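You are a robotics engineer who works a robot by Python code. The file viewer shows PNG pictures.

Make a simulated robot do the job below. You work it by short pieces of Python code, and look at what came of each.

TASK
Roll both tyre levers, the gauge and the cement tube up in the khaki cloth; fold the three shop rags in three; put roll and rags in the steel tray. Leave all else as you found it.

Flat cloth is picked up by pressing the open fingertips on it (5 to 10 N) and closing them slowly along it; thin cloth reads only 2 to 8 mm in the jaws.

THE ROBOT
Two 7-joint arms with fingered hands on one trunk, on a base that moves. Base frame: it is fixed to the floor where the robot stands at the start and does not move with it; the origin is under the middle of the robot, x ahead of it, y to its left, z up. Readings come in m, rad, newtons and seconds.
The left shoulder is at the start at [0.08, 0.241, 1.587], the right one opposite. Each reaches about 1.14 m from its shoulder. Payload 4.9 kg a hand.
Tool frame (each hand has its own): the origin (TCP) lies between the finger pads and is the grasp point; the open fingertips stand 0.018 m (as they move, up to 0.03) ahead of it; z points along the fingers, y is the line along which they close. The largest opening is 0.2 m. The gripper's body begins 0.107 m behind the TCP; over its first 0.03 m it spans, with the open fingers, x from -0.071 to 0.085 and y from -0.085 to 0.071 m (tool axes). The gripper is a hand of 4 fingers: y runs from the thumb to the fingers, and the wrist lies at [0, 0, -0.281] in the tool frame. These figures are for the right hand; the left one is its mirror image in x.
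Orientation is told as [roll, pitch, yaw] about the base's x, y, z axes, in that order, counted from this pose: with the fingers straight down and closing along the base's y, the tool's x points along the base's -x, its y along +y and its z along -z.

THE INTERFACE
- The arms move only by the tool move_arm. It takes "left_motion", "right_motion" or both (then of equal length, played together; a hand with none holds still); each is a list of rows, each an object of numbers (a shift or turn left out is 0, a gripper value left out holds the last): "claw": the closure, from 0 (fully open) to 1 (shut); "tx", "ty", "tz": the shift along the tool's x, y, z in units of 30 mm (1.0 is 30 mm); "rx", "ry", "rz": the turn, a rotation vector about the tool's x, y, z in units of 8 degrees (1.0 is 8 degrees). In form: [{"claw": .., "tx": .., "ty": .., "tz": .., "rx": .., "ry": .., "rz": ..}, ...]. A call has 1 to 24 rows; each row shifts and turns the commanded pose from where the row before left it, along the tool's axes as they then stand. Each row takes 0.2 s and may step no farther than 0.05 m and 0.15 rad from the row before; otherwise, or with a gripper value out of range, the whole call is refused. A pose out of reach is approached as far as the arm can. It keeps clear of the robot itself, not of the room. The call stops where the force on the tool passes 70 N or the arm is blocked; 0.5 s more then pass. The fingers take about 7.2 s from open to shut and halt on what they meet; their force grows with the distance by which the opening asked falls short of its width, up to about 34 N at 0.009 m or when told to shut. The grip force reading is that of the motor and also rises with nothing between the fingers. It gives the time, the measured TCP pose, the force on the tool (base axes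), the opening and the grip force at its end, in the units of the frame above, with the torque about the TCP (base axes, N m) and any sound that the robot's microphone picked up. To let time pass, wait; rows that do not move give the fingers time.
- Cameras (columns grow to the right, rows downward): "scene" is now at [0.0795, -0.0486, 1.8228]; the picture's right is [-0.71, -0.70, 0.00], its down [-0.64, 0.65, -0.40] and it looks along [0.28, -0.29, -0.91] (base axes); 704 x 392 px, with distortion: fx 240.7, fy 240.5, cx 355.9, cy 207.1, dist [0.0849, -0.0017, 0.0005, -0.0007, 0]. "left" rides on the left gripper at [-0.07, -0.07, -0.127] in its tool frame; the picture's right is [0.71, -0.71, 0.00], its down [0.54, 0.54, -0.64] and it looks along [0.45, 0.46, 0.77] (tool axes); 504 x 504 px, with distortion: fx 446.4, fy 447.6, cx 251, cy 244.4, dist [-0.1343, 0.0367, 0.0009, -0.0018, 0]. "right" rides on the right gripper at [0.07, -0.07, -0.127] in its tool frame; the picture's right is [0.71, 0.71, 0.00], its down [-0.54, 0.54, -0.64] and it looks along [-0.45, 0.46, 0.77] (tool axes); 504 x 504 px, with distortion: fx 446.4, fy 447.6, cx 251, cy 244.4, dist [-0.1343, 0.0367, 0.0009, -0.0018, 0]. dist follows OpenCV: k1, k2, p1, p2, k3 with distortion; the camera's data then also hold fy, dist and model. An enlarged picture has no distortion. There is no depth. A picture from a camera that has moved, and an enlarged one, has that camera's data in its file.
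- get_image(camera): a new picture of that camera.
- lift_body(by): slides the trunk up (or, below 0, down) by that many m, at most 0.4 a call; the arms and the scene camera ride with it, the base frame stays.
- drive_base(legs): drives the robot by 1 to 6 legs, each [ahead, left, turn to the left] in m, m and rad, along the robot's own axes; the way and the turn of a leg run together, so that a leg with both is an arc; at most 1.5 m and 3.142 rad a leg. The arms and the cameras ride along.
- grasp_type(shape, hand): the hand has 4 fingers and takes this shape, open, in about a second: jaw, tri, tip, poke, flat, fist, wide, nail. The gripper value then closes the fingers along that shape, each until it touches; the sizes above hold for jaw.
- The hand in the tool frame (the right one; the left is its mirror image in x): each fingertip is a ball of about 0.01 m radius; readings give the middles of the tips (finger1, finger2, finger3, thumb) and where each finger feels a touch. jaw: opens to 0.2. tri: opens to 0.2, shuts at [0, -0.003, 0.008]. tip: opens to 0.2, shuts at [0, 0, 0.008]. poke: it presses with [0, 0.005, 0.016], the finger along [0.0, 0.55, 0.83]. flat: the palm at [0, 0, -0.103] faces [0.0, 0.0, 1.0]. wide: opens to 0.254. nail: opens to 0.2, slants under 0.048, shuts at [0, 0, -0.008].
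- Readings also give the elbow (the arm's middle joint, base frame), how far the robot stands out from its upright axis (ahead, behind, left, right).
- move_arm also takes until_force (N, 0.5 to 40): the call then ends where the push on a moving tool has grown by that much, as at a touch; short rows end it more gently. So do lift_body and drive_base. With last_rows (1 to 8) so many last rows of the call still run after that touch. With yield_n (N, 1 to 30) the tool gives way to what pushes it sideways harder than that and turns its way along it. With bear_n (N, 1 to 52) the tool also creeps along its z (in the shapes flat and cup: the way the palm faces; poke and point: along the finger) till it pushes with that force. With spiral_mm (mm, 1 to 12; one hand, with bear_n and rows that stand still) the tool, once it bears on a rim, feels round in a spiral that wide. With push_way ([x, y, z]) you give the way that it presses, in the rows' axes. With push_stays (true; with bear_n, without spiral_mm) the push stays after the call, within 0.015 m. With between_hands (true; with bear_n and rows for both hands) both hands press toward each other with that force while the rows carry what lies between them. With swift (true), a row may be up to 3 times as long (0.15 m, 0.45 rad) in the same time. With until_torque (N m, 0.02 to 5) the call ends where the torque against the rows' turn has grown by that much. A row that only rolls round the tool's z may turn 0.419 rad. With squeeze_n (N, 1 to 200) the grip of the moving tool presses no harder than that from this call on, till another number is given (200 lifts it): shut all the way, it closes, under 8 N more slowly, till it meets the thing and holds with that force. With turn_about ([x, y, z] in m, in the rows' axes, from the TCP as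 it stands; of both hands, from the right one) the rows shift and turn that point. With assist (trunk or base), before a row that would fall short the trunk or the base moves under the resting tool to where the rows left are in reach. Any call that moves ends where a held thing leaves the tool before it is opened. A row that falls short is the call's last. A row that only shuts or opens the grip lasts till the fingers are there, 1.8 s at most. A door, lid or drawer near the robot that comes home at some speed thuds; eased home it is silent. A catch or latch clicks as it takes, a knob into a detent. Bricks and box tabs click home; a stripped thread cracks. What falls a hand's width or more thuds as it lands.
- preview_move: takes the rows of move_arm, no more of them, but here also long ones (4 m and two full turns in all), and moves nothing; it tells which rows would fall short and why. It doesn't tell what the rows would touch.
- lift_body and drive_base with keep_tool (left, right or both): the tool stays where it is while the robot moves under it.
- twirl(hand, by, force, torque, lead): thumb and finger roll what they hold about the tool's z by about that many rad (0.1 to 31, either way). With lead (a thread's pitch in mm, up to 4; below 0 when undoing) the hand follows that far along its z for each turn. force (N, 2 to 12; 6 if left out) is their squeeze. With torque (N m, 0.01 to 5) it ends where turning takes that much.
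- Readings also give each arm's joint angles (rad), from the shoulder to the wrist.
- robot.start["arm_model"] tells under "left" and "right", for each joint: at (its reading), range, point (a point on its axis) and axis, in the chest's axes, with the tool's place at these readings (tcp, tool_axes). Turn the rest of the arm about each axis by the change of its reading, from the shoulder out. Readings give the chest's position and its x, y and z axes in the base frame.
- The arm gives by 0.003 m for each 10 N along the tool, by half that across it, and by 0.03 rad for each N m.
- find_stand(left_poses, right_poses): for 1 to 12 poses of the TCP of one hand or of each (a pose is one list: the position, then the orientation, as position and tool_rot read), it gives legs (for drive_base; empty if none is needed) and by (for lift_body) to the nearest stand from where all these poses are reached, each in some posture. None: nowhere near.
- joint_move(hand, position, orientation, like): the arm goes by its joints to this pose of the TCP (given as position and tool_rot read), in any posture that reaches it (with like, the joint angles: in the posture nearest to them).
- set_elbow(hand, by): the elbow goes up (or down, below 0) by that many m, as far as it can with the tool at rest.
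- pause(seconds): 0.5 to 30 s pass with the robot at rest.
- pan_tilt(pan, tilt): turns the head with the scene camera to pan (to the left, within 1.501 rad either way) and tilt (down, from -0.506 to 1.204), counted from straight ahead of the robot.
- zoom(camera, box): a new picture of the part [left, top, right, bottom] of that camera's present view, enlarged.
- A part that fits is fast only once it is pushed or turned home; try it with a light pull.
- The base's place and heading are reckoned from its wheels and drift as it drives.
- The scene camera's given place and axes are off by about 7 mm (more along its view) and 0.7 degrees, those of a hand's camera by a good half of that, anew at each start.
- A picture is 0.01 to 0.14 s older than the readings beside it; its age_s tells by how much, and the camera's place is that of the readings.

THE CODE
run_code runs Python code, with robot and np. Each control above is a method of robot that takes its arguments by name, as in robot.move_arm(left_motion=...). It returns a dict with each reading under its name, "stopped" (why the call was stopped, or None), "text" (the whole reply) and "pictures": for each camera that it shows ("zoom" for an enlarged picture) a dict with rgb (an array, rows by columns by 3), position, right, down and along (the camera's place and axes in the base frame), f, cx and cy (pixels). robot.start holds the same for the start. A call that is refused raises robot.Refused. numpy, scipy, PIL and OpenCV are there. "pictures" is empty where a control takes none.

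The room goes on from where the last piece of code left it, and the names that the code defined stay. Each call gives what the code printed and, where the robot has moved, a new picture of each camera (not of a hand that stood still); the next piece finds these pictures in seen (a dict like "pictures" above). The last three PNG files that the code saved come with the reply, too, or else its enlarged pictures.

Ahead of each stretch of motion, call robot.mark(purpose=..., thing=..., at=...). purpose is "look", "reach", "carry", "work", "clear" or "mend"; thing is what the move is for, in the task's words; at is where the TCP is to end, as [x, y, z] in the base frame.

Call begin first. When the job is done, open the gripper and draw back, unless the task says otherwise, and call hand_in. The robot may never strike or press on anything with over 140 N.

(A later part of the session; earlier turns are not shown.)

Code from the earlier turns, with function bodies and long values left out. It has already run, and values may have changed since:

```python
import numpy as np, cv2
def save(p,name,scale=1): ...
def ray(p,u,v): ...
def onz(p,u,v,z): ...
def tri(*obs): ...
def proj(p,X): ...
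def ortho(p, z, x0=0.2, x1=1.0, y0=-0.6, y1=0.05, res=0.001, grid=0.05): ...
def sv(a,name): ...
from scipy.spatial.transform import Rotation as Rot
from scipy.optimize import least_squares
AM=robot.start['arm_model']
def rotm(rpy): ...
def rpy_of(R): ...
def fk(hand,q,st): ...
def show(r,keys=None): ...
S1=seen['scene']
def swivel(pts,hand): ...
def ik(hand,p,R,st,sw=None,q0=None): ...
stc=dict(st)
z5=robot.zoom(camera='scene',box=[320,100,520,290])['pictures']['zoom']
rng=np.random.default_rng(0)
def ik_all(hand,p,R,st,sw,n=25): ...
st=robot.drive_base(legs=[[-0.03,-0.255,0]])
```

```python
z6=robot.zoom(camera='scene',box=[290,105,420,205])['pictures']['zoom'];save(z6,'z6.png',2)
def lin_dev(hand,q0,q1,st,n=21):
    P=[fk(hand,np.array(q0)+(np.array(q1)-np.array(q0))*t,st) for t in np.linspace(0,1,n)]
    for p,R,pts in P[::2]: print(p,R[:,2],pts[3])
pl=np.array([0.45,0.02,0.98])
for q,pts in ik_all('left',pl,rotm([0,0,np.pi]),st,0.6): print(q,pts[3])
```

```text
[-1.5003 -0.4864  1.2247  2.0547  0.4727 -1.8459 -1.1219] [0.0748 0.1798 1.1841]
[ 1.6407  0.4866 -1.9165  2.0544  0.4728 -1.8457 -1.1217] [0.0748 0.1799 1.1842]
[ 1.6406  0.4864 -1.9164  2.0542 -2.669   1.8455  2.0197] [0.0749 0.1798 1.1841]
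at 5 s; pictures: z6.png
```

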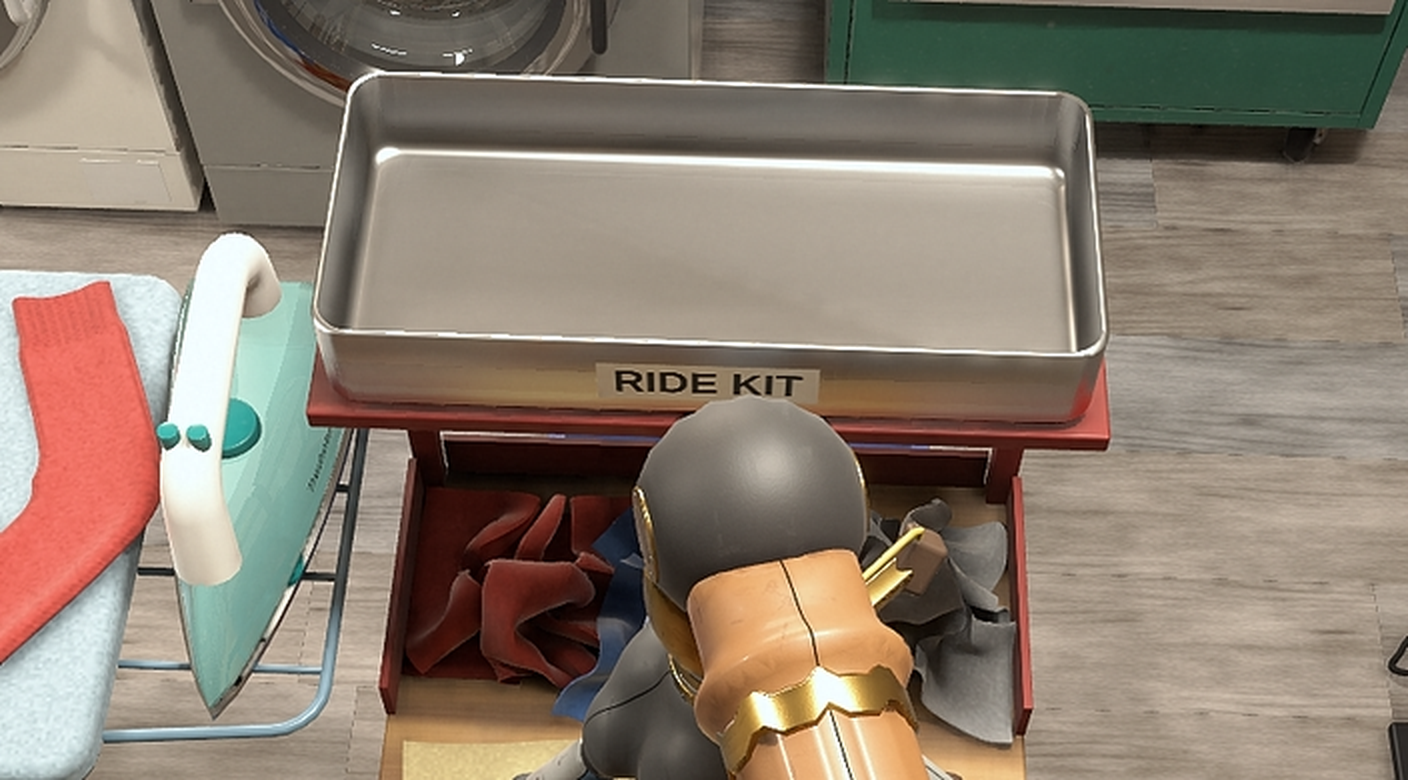

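```python
print('shelf near right top',tri((z5,931/2,274/2),(z6,1111/2,437/2)))
print('rail right end top',tri((z5,836/2,412/2),(z6,1030/2,709/2)))
print('tray rim far right',tri((z5,911/2,91/2),(z6,1084/2,99/2)))
print('tray rim near right',tri((z5,937/2,227/2),(z6,1101/2,350/2)))
print('tray rim far left',tri((z5,519/2,83/2),(z6,355/2,79/2)))
print('tray rim near left',tri((z5,517/2,216/2),(z6,320/2,325/2)))
print('tray floor far right',tri((z5,885/2,132/2),(z6,1059/2,174/2)))
print('tray floor far left',tri((z5,523/2,122/2),(z6,384/2,154/2)))
print('iron handle top',tri((z5,424/2,165/2),(z6,235/2,236/2)))
print('gray corner',tri((z5,822/2,429/2),(z6,1010/2,743/2)))
print('blue corner',tri((z5,581/2,414/2),(z6,555/2,714/2)))
q,e,pts=ik('left',np.array([0.47,-0.02,0.98]),rotm([0,0,np.pi]),st,0.45,[1.2,0.4,-1.8,2,0.4,-1.8,-1]);print(q,e,pts[3])
lin_dev('left',st['left_joint angles'],q,st)
```

```text
shelf near right top (array([ 0.6753, -0.4638,  1.045 ]), [0.0016, 0.0016])
rail right end top (array([ 0.6665, -0.4612,  0.7829]), [0.0004, 0.0004])
tray rim far right (array([ 0.8429, -0.453 ,  1.1107]), [0.0005, 0.0005])
tray rim near right (array([ 0.6902, -0.451 ,  1.0952]), [0.0008, 0.0008])
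tray rim far left (array([ 0.8597, -0.0737,  1.1069]), [0.0008, 0.0008])
tray rim near left (array([ 0.7066, -0.0675,  1.0927]), [0.0009, 0.0009])
tray floor far right (array([ 0.8429, -0.4486,  1.0572]), [0.0014, 0.0014])
tray floor far left (array([ 0.8594, -0.0809,  1.055 ]), [0.0008, 0.0008])
iron handle top (array([0.8824, 0.023 , 0.967 ]), [0.0011, 0.0011])
gray corner (array([ 0.6571, -0.4518,  0.7564]), [0.0001, 0.0001])
blue corner (array([ 0.6701, -0.1615,  0.7705]), [0.0008, 0.0008])
[ 1.5384  0.3638 -1.8191  2.013   0.3709 -1.8981 -1.1548] 3.9798476270244647e-07 [0.0949 0.1293 1.1646]
[ 0.4652 -0.2835  1.0066] [ 0.0005 -0.0004 -1.    ] [ 0.0565 -0.3553  1.2893]
[ 0.6252 -0.2403  1.1263] [ 0.2778 -0.0478 -0.9595] [ 0.1616 -0.3313  1.2837]
[ 0.7284 -0.1721  1.2435] [ 0.4989 -0.0144 -0.8666] [ 0.2477 -0.2782  1.2772]
[ 0.782  -0.1068  1.3337] [ 0.6402  0.0538 -0.7664] [ 0.3078 -0.2051  1.2687]
[ 0.8021 -0.0561  1.3794] [ 0.7057  0.1226 -0.6978] [ 0.3389 -0.1222  1.2577]
[ 0.8004 -0.0183  1.3735] [ 0.708   0.1769 -0.6837] [ 0.3409 -0.0394  1.2441]
[0.7791 0.0121 1.3207] [ 0.6538  0.2126 -0.7262] [0.3168 0.0344 1.2283]
[0.7336 0.0354 1.2348] [ 0.5445  0.2237 -0.8084] [0.2721 0.0917 1.2113]
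[0.6616 0.044  1.136 ] [ 0.3857  0.198  -0.9012] [0.2143 0.1274 1.1943]
[0.569  0.0274 1.0454] [ 0.1949  0.1236 -0.973 ] [0.1523 0.1395 1.1784]
[ 0.47 -0.02  0.98] [ 0.  0. -1.] [0.0949 0.1293 1.1646]
at 5 s; pictures: none, as the robot has not moved
```

```python
qa=np.array(st['left_joint angles'])
qb,e,pts=ik('left',np.array([0.42,-0.2,1.02]),rotm([0,0,-1.0]),st,-0.25,qa);print(qb,e,pts[3])
qc,e,pts=ik('left',np.array([0.42,-0.1,1.02]),rotm([0,0,-2.1]),st,0.2,[0.5,0.3,-0.8,2,0,-1.9,-0.3]);print(qc,e,pts[3])
qd,e,pts=ik('left',np.array([0.44,0.0,0.97]),rotm([0,0,np.pi]),st,0.6,[1.2,0.4,-1.8,2,0.4,-1.8,-1]);print(qd,e,pts[3])
for a,b in((qa,qb),(qb,qc),(qc,qd)):
    lin_dev('left',a,b,st,n=9);print()
def Rv(v): return Rot.from_rotvec(v).as_matrix()
def rows_between(p0,R0,ps,Rs,claws=None):
    rows=[];p=np.array(p0,float);R=R0
    for i,(pn,Rn) in enumerate(zip(ps,Rs)):
        t=R.T@(np.array(pn)-p)/0.03; r=Rot.from_matrix(R.T@Rn).as_rotvec()/np.radians(8)
        row=dict(tx=float(t[0]),ty=float(t[1]),tz=float(t[2]),rx=float(r[0]),ry=float(r[1]),rz=float(r[2]))
        if claws is not None and claws[i] is not None: row['claw']=float(claws[i])
        rows.append(row);p=np.array(pn,float);R=Rn
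    return rows
n=22;p0=np.array(st['left_position'])
ps=[p0+(np.array([0.44,0,0.97])-p0)*(i+1)/n for i in range(n)];Rs=[rotm([0,0,-np.pi*(i+1)/n]) for i in range(n)]
pv=robot.preview_move(left_motion=rows_between(p0,rotm(st['left_tool_rot']),ps,Rs));print(pv['text'])
```

```text
[-1.8575  0.5195  1.7668  2.0835 -0.5474 -1.9341  0.422 ] 0.009648672989194675 [ 0.0302 -0.237   1.1946]
[ 1.0417 -0.2982 -1.0772  2.18   -0.293  -1.9971 -0.6481] 0.010824330618560335 [ 0.026  -0.135   1.1533]
[ 1.6535  0.4877 -1.9842  2.0612  0.4574 -1.8243 -1.0757] 5.506340468802376e-07 [0.0714 0.1783 1.1832]
[ 0.4652 -0.2835  1.0066] [ 0.0005 -0.0004 -1.    ] [ 0.0565 -0.3553  1.2893]
[ 0.4512 -0.2604  1.0038] [-0.0103 -0.0001 -1.    ] [ 0.0455 -0.329   1.2619]
[ 0.4402 -0.2385  1.0057] [-0.0157 -0.0006 -0.9999] [ 0.0374 -0.3002  1.2369]
[ 0.4316 -0.2181  1.0117] [-0.0169 -0.0012 -0.9999] [ 0.0322 -0.2694  1.2144]
[ 0.4249 -0.1995  1.0215] [-0.0151 -0.0014 -0.9999] [ 0.0302 -0.237   1.1946]

[ 0.4249 -0.1995  1.0215] [-0.0151 -0.0014 -0.9999] [ 0.0302 -0.237   1.1946]
[ 0.5717 -0.0714  1.1243] [ 0.2591  0.1568 -0.9531] [ 0.1512 -0.1464  1.1677]
[0.5543 0.039  1.1115] [ 0.2374  0.3275 -0.9146] [ 0.1374 -0.0408  1.1462]
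[0.4548 0.0348 1.0296] [ 0.0712  0.2837 -0.9563] [ 0.0523 -0.0343  1.1375]
[ 0.4199 -0.1     1.0154] [ 0.0207  0.0024 -0.9998] [ 0.026  -0.135   1.1533]

[ 0.4199 -0.1     1.0154] [ 0.0207  0.0024 -0.9998] [ 0.026  -0.135   1.1533]
[ 0.4949 -0.091   1.0441] [ 0.165  -0.0178 -0.9861] [ 0.0755 -0.0659  1.1404]
[ 0.5237 -0.0744  1.0479] [ 0.2096 -0.0241 -0.9775] [0.1007 0.0147 1.1412]
[ 0.5062 -0.0452  1.0203] [ 0.1527 -0.0166 -0.9881] [0.0992 0.0989 1.1556]
[ 0.44 -0.    0.97] [ 0.  0. -1.] [0.0714 0.1783 1.1832]

every row is in reach
left fingertips at the last pose, as now bent (base frame): [[0.329, -0.001, 0.962], [0.439, -0.111, 0.962], [0.549, -0.001, 0.963], [0.439, 0.109, 0.962]]
at 5 s; pictures: scene
```

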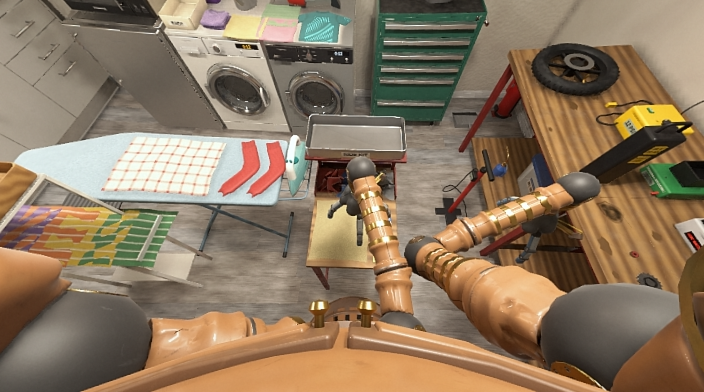

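```python
def ease(n):
    t=np.arange(1,n+1)/n; return 0.5*t+0.5*(0.5-0.5*np.cos(np.pi*t))
n=24;p0=np.array(st['left_position']);pe=np.array([0.44,0.04,0.97])
ps=[p0+(pe-p0)*t for t in ease(n)];Rs=[rotm([0,0,-np.pi*(i+1)/n]) for i in range(n)]
robot.mark(purpose='reach',thing='khaki cloth',at=pe.tolist())
st=robot.move_arm(left_motion=rows_between(p0,rotm(st['left_tool_rot']),ps,Rs,[0.7*(i+1)/n for i in range(n)]))
show(st,['stopped','left','chest'])
```

```text
stopped None
left_position [0.4391, 0.0386, 0.9713]
left_tool_rot [0.0, 0.002, 3.138]
left_wrist_force [-0.3, 1.4, -3.2]
left_torque [-0.2, -0.13, -0.02]
left_finger_gap 0.0595
left_gripper_force 0.0
left_shape jaw
left_fingertips [[-0.0388, -0.0005, 0.0082], [-0.0006, 0.0387, 0.0085], [0.0394, -0.0004, 0.0076], [-0.0007, -0.0401, 0.008]]
left_joint angles [-1.51, 0.435, 1.99, 2.066, -0.41, -1.852, -2.217]
left_elbow [0.1, -0.192, 1.174]
left joints allow a turn about the tool's z of [1.047, -6.283]
trunk travel left (down, up) [-0.605, 0.235]
chest position [-0.0234, -0.2643, 1.5863]
chest axes [[1.0, 0.0055, -0.0029], [-0.0055, 1.0, 0.0009], [0.0029, -0.0009, 1.0]]
at 11 s; pictures: scene, left
```

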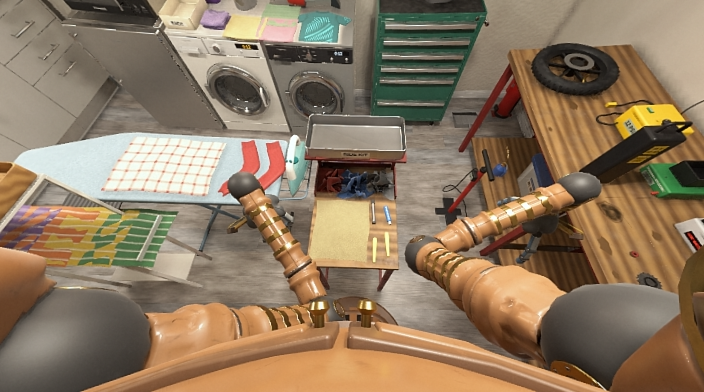

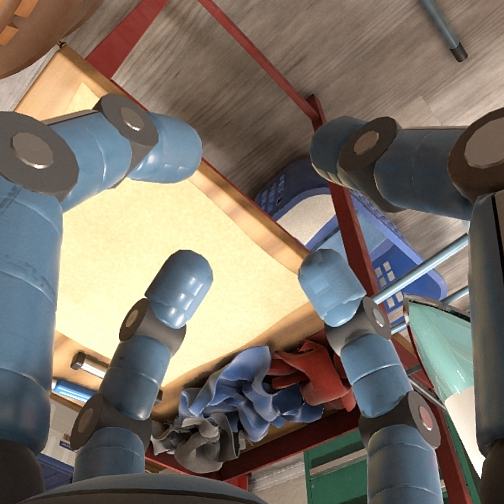

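```python
def top(box=(300,160,410,275),z=0.755,name='top.png',**kw):
    p=robot.zoom(camera='scene',box=list(box))['pictures']['zoom']
    a=dict(x0=0.27,x1=0.9,y0=-0.52,y1=0.0,res=0.0006);a.update(kw)
    if name: sv(ortho(p,z,**a),name)
    return p
T0=top()
qa=np.array(st['left_joint angles'])
qd,e,pts=ik('left',np.array([0.44,0.02,0.93]),rotm([0,0,np.pi]),st,0.65,[1.2,0.4,-1.8,2,0.4,-1.8,-1]);print(qd,e,pts[3])
lin_dev('left',qa,qd,st,n=17)
qr,e,pts=ik('right',np.array([0.44,-0.42,0.9]),rotm([0,0,0]),st,0.7,[1.2,0.4,-1.8,2,0.4,-1.8,-1]);print(qr,e,pts[3])
lin_dev('right',st['right_joint angles'],qr,st,n=17)
```

```text
[ 1.6993  0.5105 -2.0319  1.9788  0.457  -1.7186 -1.1152] 6.111289639856173e-07 [0.0603 0.1857 1.1867]
[0.4361 0.0408 0.9719] [ 0.0037 -0.0016 -1.    ] [ 0.0999 -0.1902  1.1737]
[0.5763 0.0186 1.068 ] [ 0.2694 -0.0444 -0.962 ] [ 0.1755 -0.1758  1.184 ]
[0.6766 0.0211 1.1777] [ 0.4788 -0.0361 -0.8772] [ 0.2384 -0.1335  1.1944]
[0.7332 0.0292 1.2646] [ 0.6069 -0.0024 -0.7948] [ 0.2786 -0.0705  1.2025]
[0.7538 0.034  1.2984] [ 0.6506  0.0364 -0.7586] [0.29   0.0034 1.2068]
[0.7427 0.0392 1.2652] [ 0.6115  0.0716 -0.788 ] [0.2703 0.077  1.2064]
[0.6926 0.0483 1.1724] [ 0.4855  0.0945 -0.8692] [0.221  0.1388 1.2018]
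[0.5913 0.0506 1.0476] [ 0.273   0.0814 -0.9586] [0.1476 0.1779 1.1945]
[0.44 0.02 0.93] [ 0.  0. -1.] [0.0603 0.1857 1.1867]
[ 1.3656  0.529  -2.0478  1.9049  0.4668 -1.6343 -0.7883] 3.2474462547550257e-07 [ 0.1331 -0.6989  1.1914]
[ 0.4106 -0.832   1.0036] [-0.0005 -0.0006 -1.    ] [ 0.2564 -0.4588  1.1885]
[ 0.5379 -0.8538  1.0992] [ 0.1953 -0.1495 -0.9693] [ 0.2782 -0.4955  1.198 ]
[ 0.6375 -0.8369  1.1878] [ 0.3593 -0.2409 -0.9016] [ 0.2894 -0.5331  1.206 ]
[ 0.7074 -0.7849  1.2444] [ 0.4757 -0.2697 -0.8373] [ 0.2897 -0.5701  1.2111]
[ 0.7449 -0.7094  1.2514] [ 0.5328 -0.2459 -0.8098] [ 0.2791 -0.6051  1.2126]
[ 0.744  -0.6256  1.2045] [ 0.5195 -0.1898 -0.8332] [ 0.2575 -0.637   1.2105]
[ 0.6961 -0.5464  1.1137] [ 0.4257 -0.1225 -0.8965] [ 0.2254 -0.6643  1.2053]
[ 0.5946 -0.4783  1.0021] [ 0.2486 -0.0578 -0.9669] [ 0.1835 -0.6855  1.1984]
[ 0.44 -0.42  0.9 ] [-0.  0. -1.] [ 0.1331 -0.6989  1.1914]
at 11 s; pictures: top.png
```

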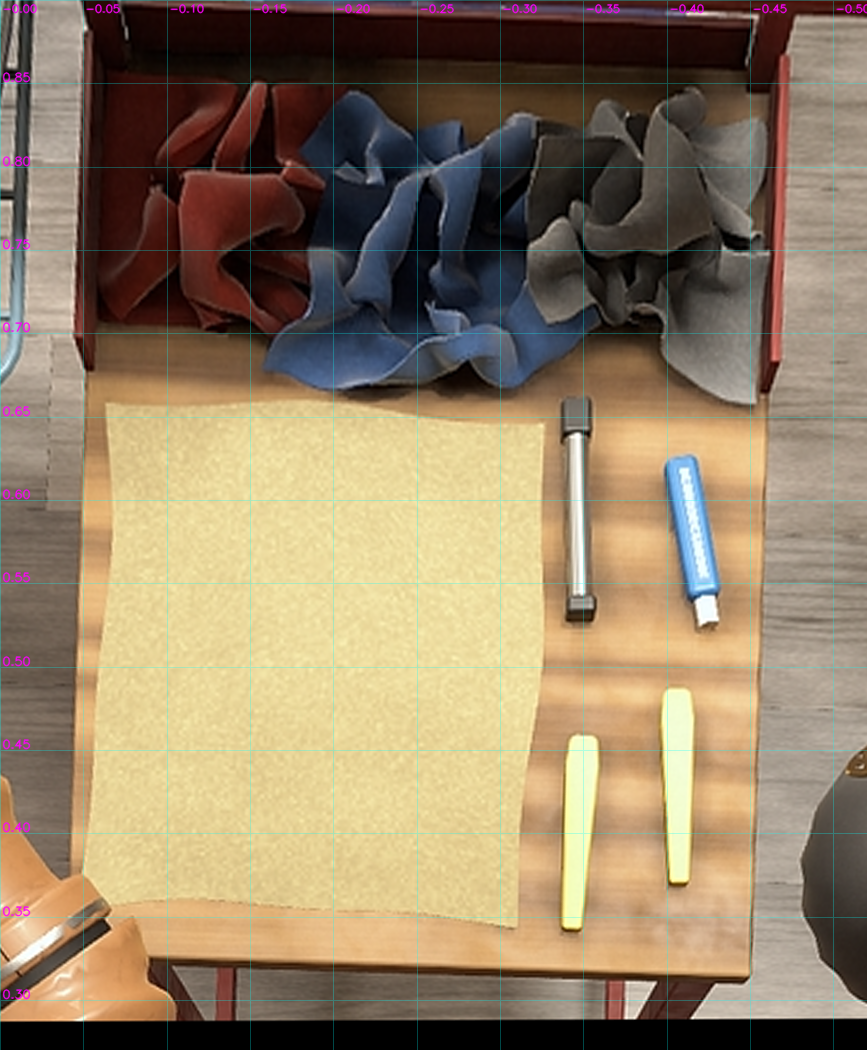

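```python
def ik_j1(hand,p,R,st,j1,q0):
    rg=np.array(AM[hand]['range']);q0=np.clip(np.array(q0,float),rg[:,0]+.02,rg[:,1]-.02)
    def f(q):
        pp,RR,pts=fk(hand,q,st)
        return np.r_[(pp-p)*10,Rot.from_matrix(RR@R.T).as_rotvec()*3,0.3*(q[0]-j1)]
    r=least_squares(f,q0,bounds=(rg[:,0]+.01,rg[:,1]-.01));return r.x,r.cost
pl1=np.array([0.48,0.04,0.93]);pl2=np.array([0.44,0.03,0.93])
ql1,c=ik_j1('left',pl1,rotm([0,-0.1,np.pi*0])@np.diag([-1,-1,1]),st,0.05,[0,0.2,0,2,0,-1.9,-1.7]);print(ql1,c)
ql2,e,pts=ik('left',pl2,rotm([0,0,np.pi]),st,0.6,[1.2,0.4,-1.8,2,0.4,-1.8,-1]);print(ql2,e)
lin_dev('left',qa,ql1,st,9);lin_dev('left',ql1,ql2,st,9)
pr1=np.array([0.47,-0.64,0.96]);pr2=np.array([0.42,-0.42,0.87])
qr1,c=ik_j1('right',pr1,rotm([0,0,0]),st,0.5,[0.5,0.2,0,2,0,-1.9,-1.7]);print(qr1,c)
qr2,e,pts=ik('right',pr2,rotm([0,0,0]),st,0.65,[1.2,0.4,-1.8,2,0.4,-1.8,-1]);print(qr2,e)
lin_dev('right',st['right_joint angles'],qr1,st,9);lin_dev('right',qr1,qr2,st,9)
```

```text
[ 0.05   -0.0991  0.0851  1.9448  0.0214 -1.7469 -1.7059] 1.687324429911836e-19
[ 1.7577  0.4739 -2.0306  1.9764  0.4263 -1.7371 -1.1805] 7.073836044584522e-07
[0.4361 0.0408 0.9719] [ 0.0037 -0.0016 -1.    ] [ 0.0999 -0.1902  1.1737]
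[0.5381 0.0896 1.0329] [ 0.1904  0.076  -0.9788] [ 0.1473 -0.123   1.1599]
[0.5699 0.1181 1.047 ] [ 0.2505  0.1311 -0.9592] [ 0.1458 -0.0565  1.1487]
[0.5451 0.1073 1.0033] [ 0.2068  0.115  -0.9716] [ 0.1055 -0.0157  1.1404]
[0.48 0.04 0.93] [ 0.0998  0.     -0.995 ] [ 0.0473 -0.0166  1.137 ]
[0.48 0.04 0.93] [ 0.0998  0.     -0.995 ] [ 0.0473 -0.0166  1.137 ]
[ 0.5721 -0.0225  1.0014] [ 0.2464 -0.0939 -0.9646] [ 0.1095 -0.0092  1.141 ]
[ 0.6088 -0.0284  1.043 ] [ 0.3031 -0.0916 -0.9486] [0.1429 0.0429 1.151 ]
[ 0.5704 -0.0013  1.0148] [ 0.226  -0.0376 -0.9734] [0.1252 0.1144 1.1639]
[0.44 0.03 0.93] [ 0.  0. -1.] [0.0511 0.1715 1.1796]
[ 0.5    -0.0107 -0.173   1.9281 -0.0007 -1.918  -1.8926] 8.92413975363141e-29
[ 1.4812  0.4925 -2.1567  1.8773  0.406  -1.5867 -0.823 ] 5.252808127039624e-07
[ 0.4106 -0.832   1.0036] [-0.0005 -0.0006 -1.    ] [ 0.2564 -0.4588  1.1885]
[ 0.4566 -0.8656  1.0487] [ 0.0537 -0.1378 -0.989 ] [ 0.2273 -0.5065  1.1727]
[ 0.4836 -0.841   1.0498] [ 0.0694 -0.1815 -0.981 ] [ 0.1847 -0.5327  1.1584]
[ 0.4884 -0.7644  1.0117] [ 0.0501 -0.1322 -0.99  ] [ 0.1357 -0.5348  1.1466]
[ 0.47 -0.64  0.96] [-0.  0. -1.] [ 0.0884 -0.5128  1.1392]
[ 0.47 -0.64  0.96] [-0.  0. -1.] [ 0.0884 -0.5128  1.1392]
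[ 0.5714 -0.5548  1.0058] [ 0.1694  0.0135 -0.9855] [ 0.1324 -0.5394  1.1463]
[ 0.601  -0.4814  1.0143] [ 0.2355  0.0234 -0.9716] [ 0.1528 -0.5831  1.1565]
[ 0.5531 -0.4332  0.9631] [ 0.18    0.0202 -0.9835] [ 0.1446 -0.6361  1.1682]
[ 0.42 -0.42  0.87] [-0.  0. -1.] [ 0.1058 -0.6891  1.1822]
at 11 s; pictures: none, as the robot has not moved
```

```python
pl1=np.array([0.50,0.14,0.96]);pl2=np.array([0.44,0.04,0.93])
ql1,c=ik_j1('left',pl1,rotm([0,0,np.pi]),st,0.1,[0,0.2,0,2,0,-1.9,-1.7]);print(ql1,c)
ql2,c=ik_j1('left',pl2,rotm([0,0,np.pi]),st,1.62,[1.2,0.4,-1.8,2,0.4,-1.8,-1]);print(ql2,c)
lin_dev('left',qa,ql1,st,9);lin_dev('left',ql1,ql2,st,9)
pr1=np.array([0.50,-0.74,0.96]);pr2=np.array([0.43,-0.58,0.90])
qr1,c=ik_j1('right',pr1,rotm([0,0,0]),st,0.6,[0.5,0.2,0,2,0,-1.9,-1.7]);print(qr1,c)
qr2,c=ik_j1('right',pr2,rotm([0,0,0]),st,1.62,[1.2,0.4,-1.8,2,0.4,-1.8,-1]);print(qr2,c)
lin_dev('right',st['right_joint angles'],qr1,st,9);lin_dev('right',qr1,qr2,st,9)
```

```text
[ 0.1     0.0746  0.2503  1.8365 -0.0208 -1.9083 -1.9328] 1.8750672805245615e-26
[ 1.62    0.6427 -2.0307  1.9733  0.5673 -1.6405 -1.0276] 9.409349715427151e-27
[0.4361 0.0408 0.9719] [ 0.0037 -0.0016 -1.    ] [ 0.0999 -0.1902  1.1737]
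[0.5246 0.0811 1.0187] [ 0.1339  0.0157 -0.9909] [ 0.1562 -0.1367  1.1656]
[0.5586 0.1236 1.0362] [ 0.1666  0.0485 -0.9848] [ 0.1743 -0.0752  1.1579]
[0.5463 0.1484 1.0134] [ 0.1122  0.0533 -0.9923] [ 0.1587 -0.0256  1.1502]
[0.5  0.14 0.96] [ 0.  0. -1.] [ 0.1225 -0.002   1.1431]
[0.5  0.14 0.96] [ 0.  0. -1.] [ 0.1225 -0.002   1.1431]
[0.6193 0.0814 1.0483] [ 0.2356 -0.0168 -0.9717] [0.1757 0.0314 1.1577]
[0.6579 0.0478 1.0912] [ 0.3349 -0.0062 -0.9422] [0.1927 0.0974 1.1764]
[0.6047 0.0371 1.0426] [ 0.2597  0.0117 -0.9656] [0.1595 0.1742 1.1958]
[0.44 0.04 0.93] [ 0.  0. -1.] [0.0738 0.2351 1.2168]
[ 0.6     0.1364 -0.1167  1.7566  0.0179 -1.8927 -2.0441] 1.4656384369630883e-29
[ 1.62    0.7374 -2.1108  1.9268  0.6173 -1.5042 -0.9805] 2.7587356122476387e-23
[ 0.4106 -0.832   1.0036] [-0.0005 -0.0006 -1.    ] [ 0.2564 -0.4588  1.1885]
[ 0.4652 -0.8689  1.0422] [ 0.0669 -0.1004 -0.9927] [ 0.2416 -0.5089  1.1791]
[ 0.4976 -0.8639  1.0457] [ 0.0845 -0.1325 -0.9876] [ 0.2132 -0.543   1.1691]
[ 0.5088 -0.8202  1.0136] [ 0.0592 -0.0966 -0.9936] [ 0.1772 -0.5585  1.1589]
[ 0.5  -0.74  0.96] [-0.  0. -1.] [ 0.1402 -0.5548  1.1494]
[ 0.5  -0.74  0.96] [-0.  0. -1.] [ 0.1402 -0.5548  1.1494]
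[ 0.6206 -0.6948  1.0405] [ 0.2251 -0.0554 -0.9728] [ 0.1762 -0.6055  1.1675]
[ 0.6552 -0.6415  1.064 ] [ 0.3153 -0.0648 -0.9468] [ 0.179  -0.669   1.1896]
[ 0.5962 -0.6     1.0055] [ 0.2417 -0.0438 -0.9694] [ 0.1454 -0.734   1.2139]
[ 0.43 -0.58  0.9 ] [-0.  0. -1.] [ 0.0764 -0.788   1.2419]
at 11 s; pictures: none, as the robot has not moved
```

```python
pl1=np.array([0.49,0.17,0.96]);pl2=np.array([0.44,0.08,0.93])
ql1,c=ik_j1('left',pl1,rotm([0,0,np.pi]),st,0.2,[0,0.2,0,2,0,-1.9,-1.7])
ql2,c=ik_j1('left',pl2,rotm([0,0,np.pi]),st,1.62,[1.2,0.4,-1.8,2,0.4,-1.8,-1])
pr2=np.array([0.43,-0.60,0.90])
qr2,c=ik_j1('right',pr2,rotm([0,0,0]),st,1.58,[1.2,0.4,-1.8,2,0.4,-1.8,-1])
robot.mark(purpose='reach',thing='khaki cloth',at=pl2.tolist())
for p,q in((pl1,ql1),(pl2,ql2)):
    st=robot.joint_move(hand='left',position=p.tolist(),orientation=[0,0,float(np.pi)],like=q.tolist());show(st,['stopped','left_pos','left_joint','left_elb','time'])
robot.mark(purpose='reach',thing='tyre lever',at=pr2.tolist())
for p,q in((pr1,qr1),(pr2,qr2)):
    st=robot.joint_move(hand='right',position=p.tolist(),orientation=[0,0,0],like=q.tolist());show(st,['stopped','right_pos','right_joint','right_elb','time'])
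```

```text
stopped None
time_s 17.9
left_position [0.4902, 0.1697, 0.9597]
left_joint angles [0.145, 0.073, 0.281, 1.84, -0.017, -1.908, -2.007]
left_elbow [0.12, 0.001, 1.144]
stopped None
time_s 23.8
left_position [0.4401, 0.0806, 0.9296]
left_joint angles [1.616, 0.763, -2.044, 1.962, 0.663, -1.553, -1.021]
left_elbow [0.072, 0.275, 1.251]
stopped None
time_s 28.6
right_position [0.5004, -0.7396, 0.9602]
right_joint angles [0.588, 0.131, -0.101, 1.768, 0.019, -1.897, -2.047]
right_elbow [0.138, -0.555, 1.149]
stopped None
time_s 34.3
right_position [0.43, -0.5995, 0.9005]
right_joint angles [1.569, 0.852, -2.142, 1.93, 0.691, -1.417, -0.916]
right_elbow [0.09, -0.825, 1.275]
at 34 s; pictures: scene, right, left
```

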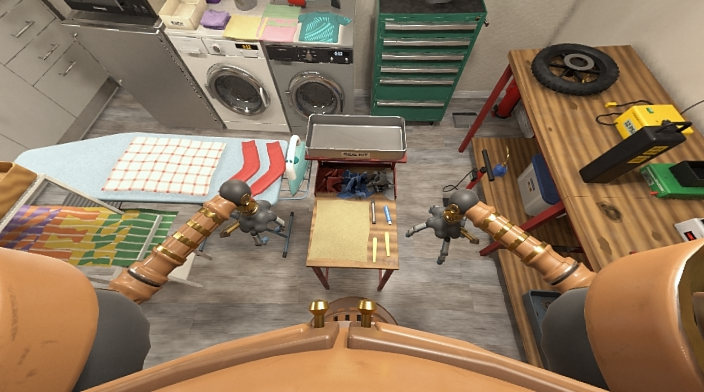

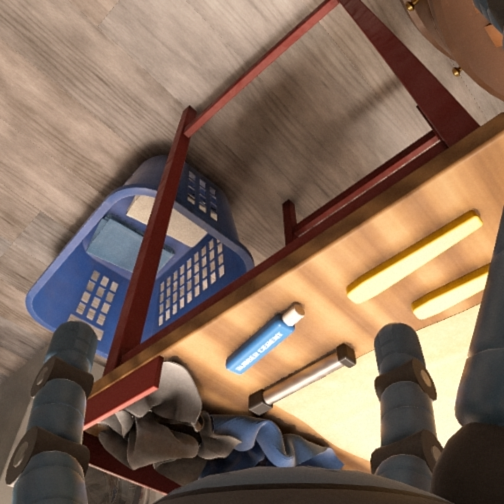

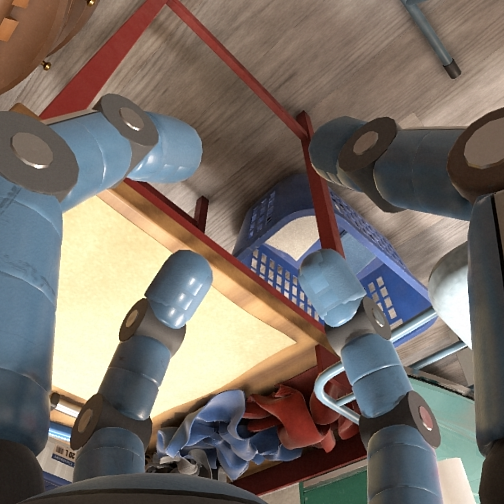

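```python
def tips(st,h):
    R=rotm(st[h+'_tool_rot']);return np.array(st[h+'_position'])+np.array(st[h+'_fingertips'])@R.T
def marked(p,pts,scale=2,r=0.01):
    im=cv2.resize(p['rgb'],None,fx=scale,fy=scale,interpolation=cv2.INTER_CUBIC)
    for i,X in enumerate(np.atleast_2d(pts)):
        u,v=proj(p,X)[0];d=(X-np.array(p['position']))@np.array(p['along'])
        if d<=0 or abs(u)>1e4 or abs(v)>1e4: continue
        c=(int(round((u+0.5)*scale)),int(round((v+0.5)*scale)))
        cv2.circle(im,c,max(1,int(r*p['f']/d*scale)),(0,255,0),1);cv2.circle(im,c,1,(255,0,0),-1)
    return im
zr=robot.zoom(camera='scene',box=[385,200,490,270])['pictures']['zoom']
zl=robot.zoom(camera='scene',box=[205,195,310,255])['pictures']['zoom']
sv(marked(zr,tips(st,'right')),'a.png');sv(marked(zl,tips(st,'left')),'b.png')
Lc=robot.get_image(camera='left')['pictures']['left'];sv(marked(Lc,tips(st,'left')),'c.png')
print(proj(zr,tips(st,'right'))*2,proj(zl,tips(st,'left'))*2)
st1=st
```

```text
[[ 773.1223  658.3856]
 [ 431.1346  369.5672]
 [ 681.6315  103.137 ]
 [1026.3486  366.5622]] [[831.1104 541.7389]
 [979.0686 425.7027]
 [872.8862 305.5629]
 [723.7404 423.9323]]
at 34 s; pictures: a.png, b.png, c.png
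```

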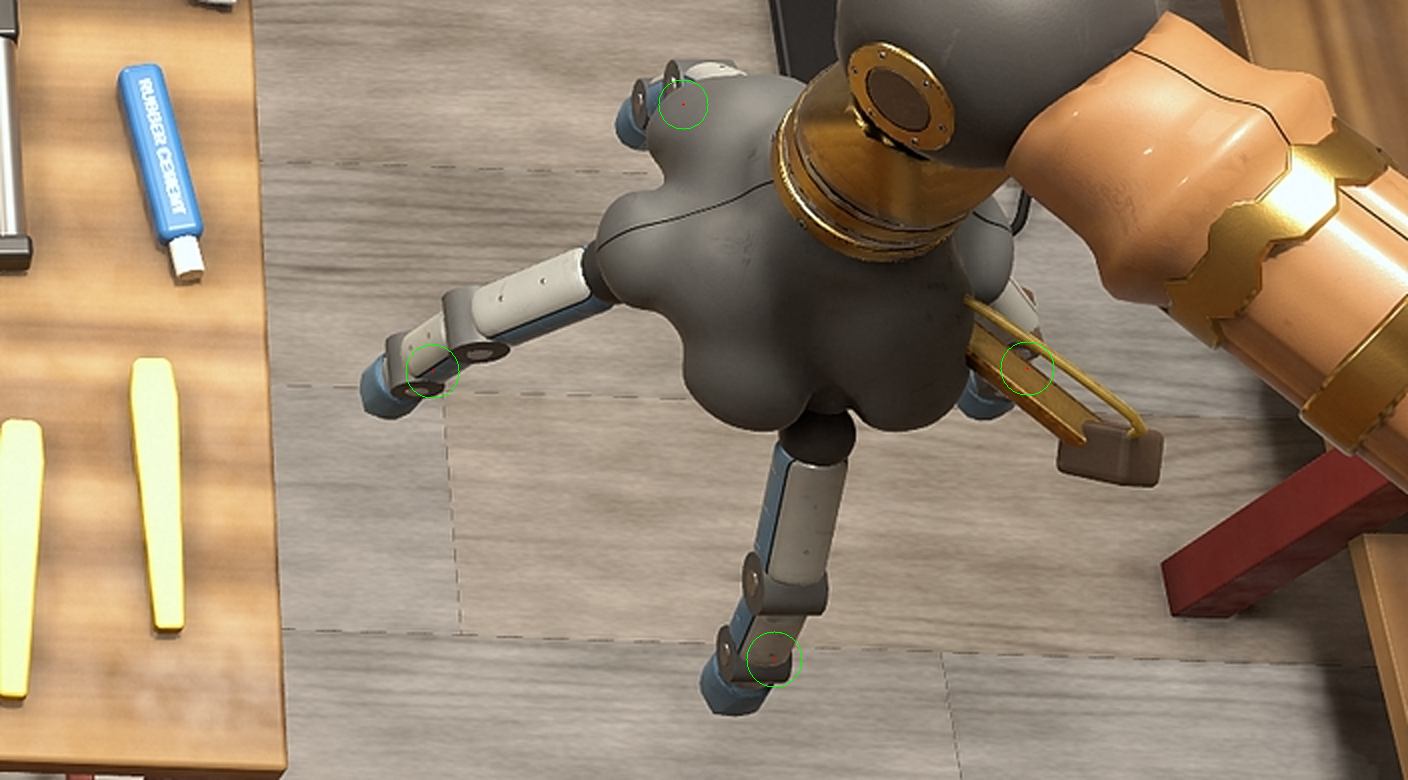

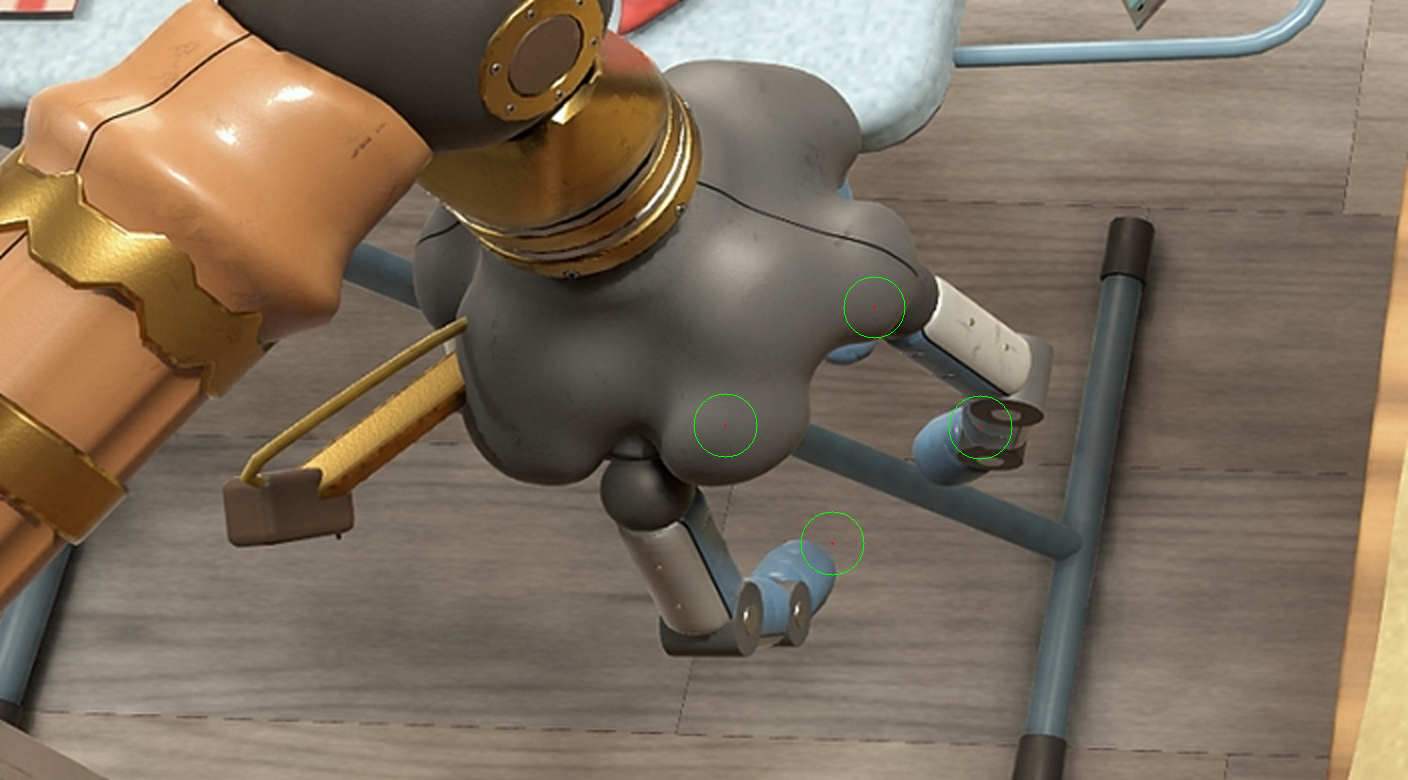

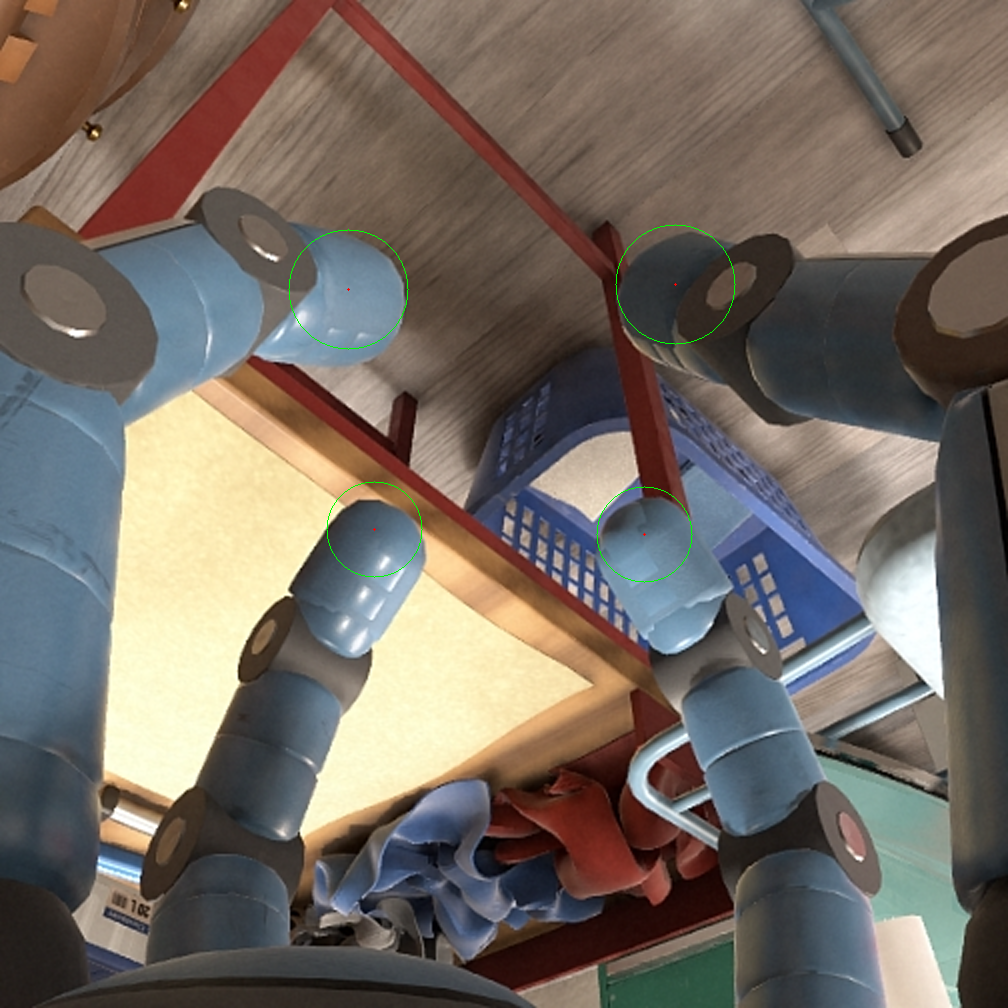

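```python
CORR={'scene':np.zeros(6),'left':np.zeros(6),'right':np.zeros(6)}
def cal(p,cam='scene',c=None):
    c=CORR[cam] if c is None else c
    raw=p.get('raw',p)
    M=np.stack([raw['right'],raw['down'],raw['along']],1)
    U,_,Vt=np.linalg.svd(M);M=U@Vt
    M2=M@Rv(c[:3]);q=dict(raw);q['raw']=raw
    q['position']=np.array(raw['position'])+M@c[3:];q['right'],q['down'],q['along']=M2.T
    return q
tr=tips(st1,'right');tl=tips(st1,'left')
OBS=[(zr,tr[0],(733,686)),(zr,tr[1],(388,391)),(zr,tr[2],(641,124)),(zr,tr[3],(985,393)),(zl,tl[0],(804,571)),(zl,tl[1],(946,454))]
OBS=[(p,X,(u/2-0.25,v/2-0.25)) for p,X,(u,v) in OBS]
def fit_scene():
    def f(c):
        e=[]
        for p,X,uv in OBS:
            q=cal(p,'scene',c);d=(X-q['position'])@q['along']
            e+=list((proj(q,X)[0]-uv)/p['f']*d/0.001)
        return np.r_[e,c[:3]/0.008,c[3:]/np.array([0.004,0.004,0.008])]
    r=least_squares(f,np.zeros(6));CORR['scene']=r.x;print(r.x,r.fun)
fit_scene()
def zoom(cam,box): return cal(robot.zoom(camera=cam,box=list(box))['pictures']['zoom'],cam)
def top(box=(300,160,410,275),z=0.75,name='top.png',**kw):
    p=zoom('scene',box)
    a=dict(x0=0.27,x1=0.9,y0=-0.54,y1=-0.02,res=0.0006);a.update(kw)
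    if name: sv(ortho(p,z,**a),name)
    return p
Rc=robot.get_image(camera='right')['pictures']['right']
zs=zoom('scene',(355,195,410,270));save(zs,'zs.png',2)
zrr=zoom('right',(230,170,504,440));save(zrr,'zr.png',2)
sv(marked(Rc,tips(st,'right')),'c.png')
```

```text
[ 0.0057  0.0063 -0.0007  0.0056 -0.0038 -0.0079] [-0.4834 -2.0126  2.256   0.9556  0.6542  1.9864 -0.9041 -0.902  -1.4965 -0.3374  0.3237  0.0743  0.7157  0.7821 -0.0844  1.3959 -0.9416 -0.9898]
at 34 s; pictures: zs.png, zr.png, c.png
```

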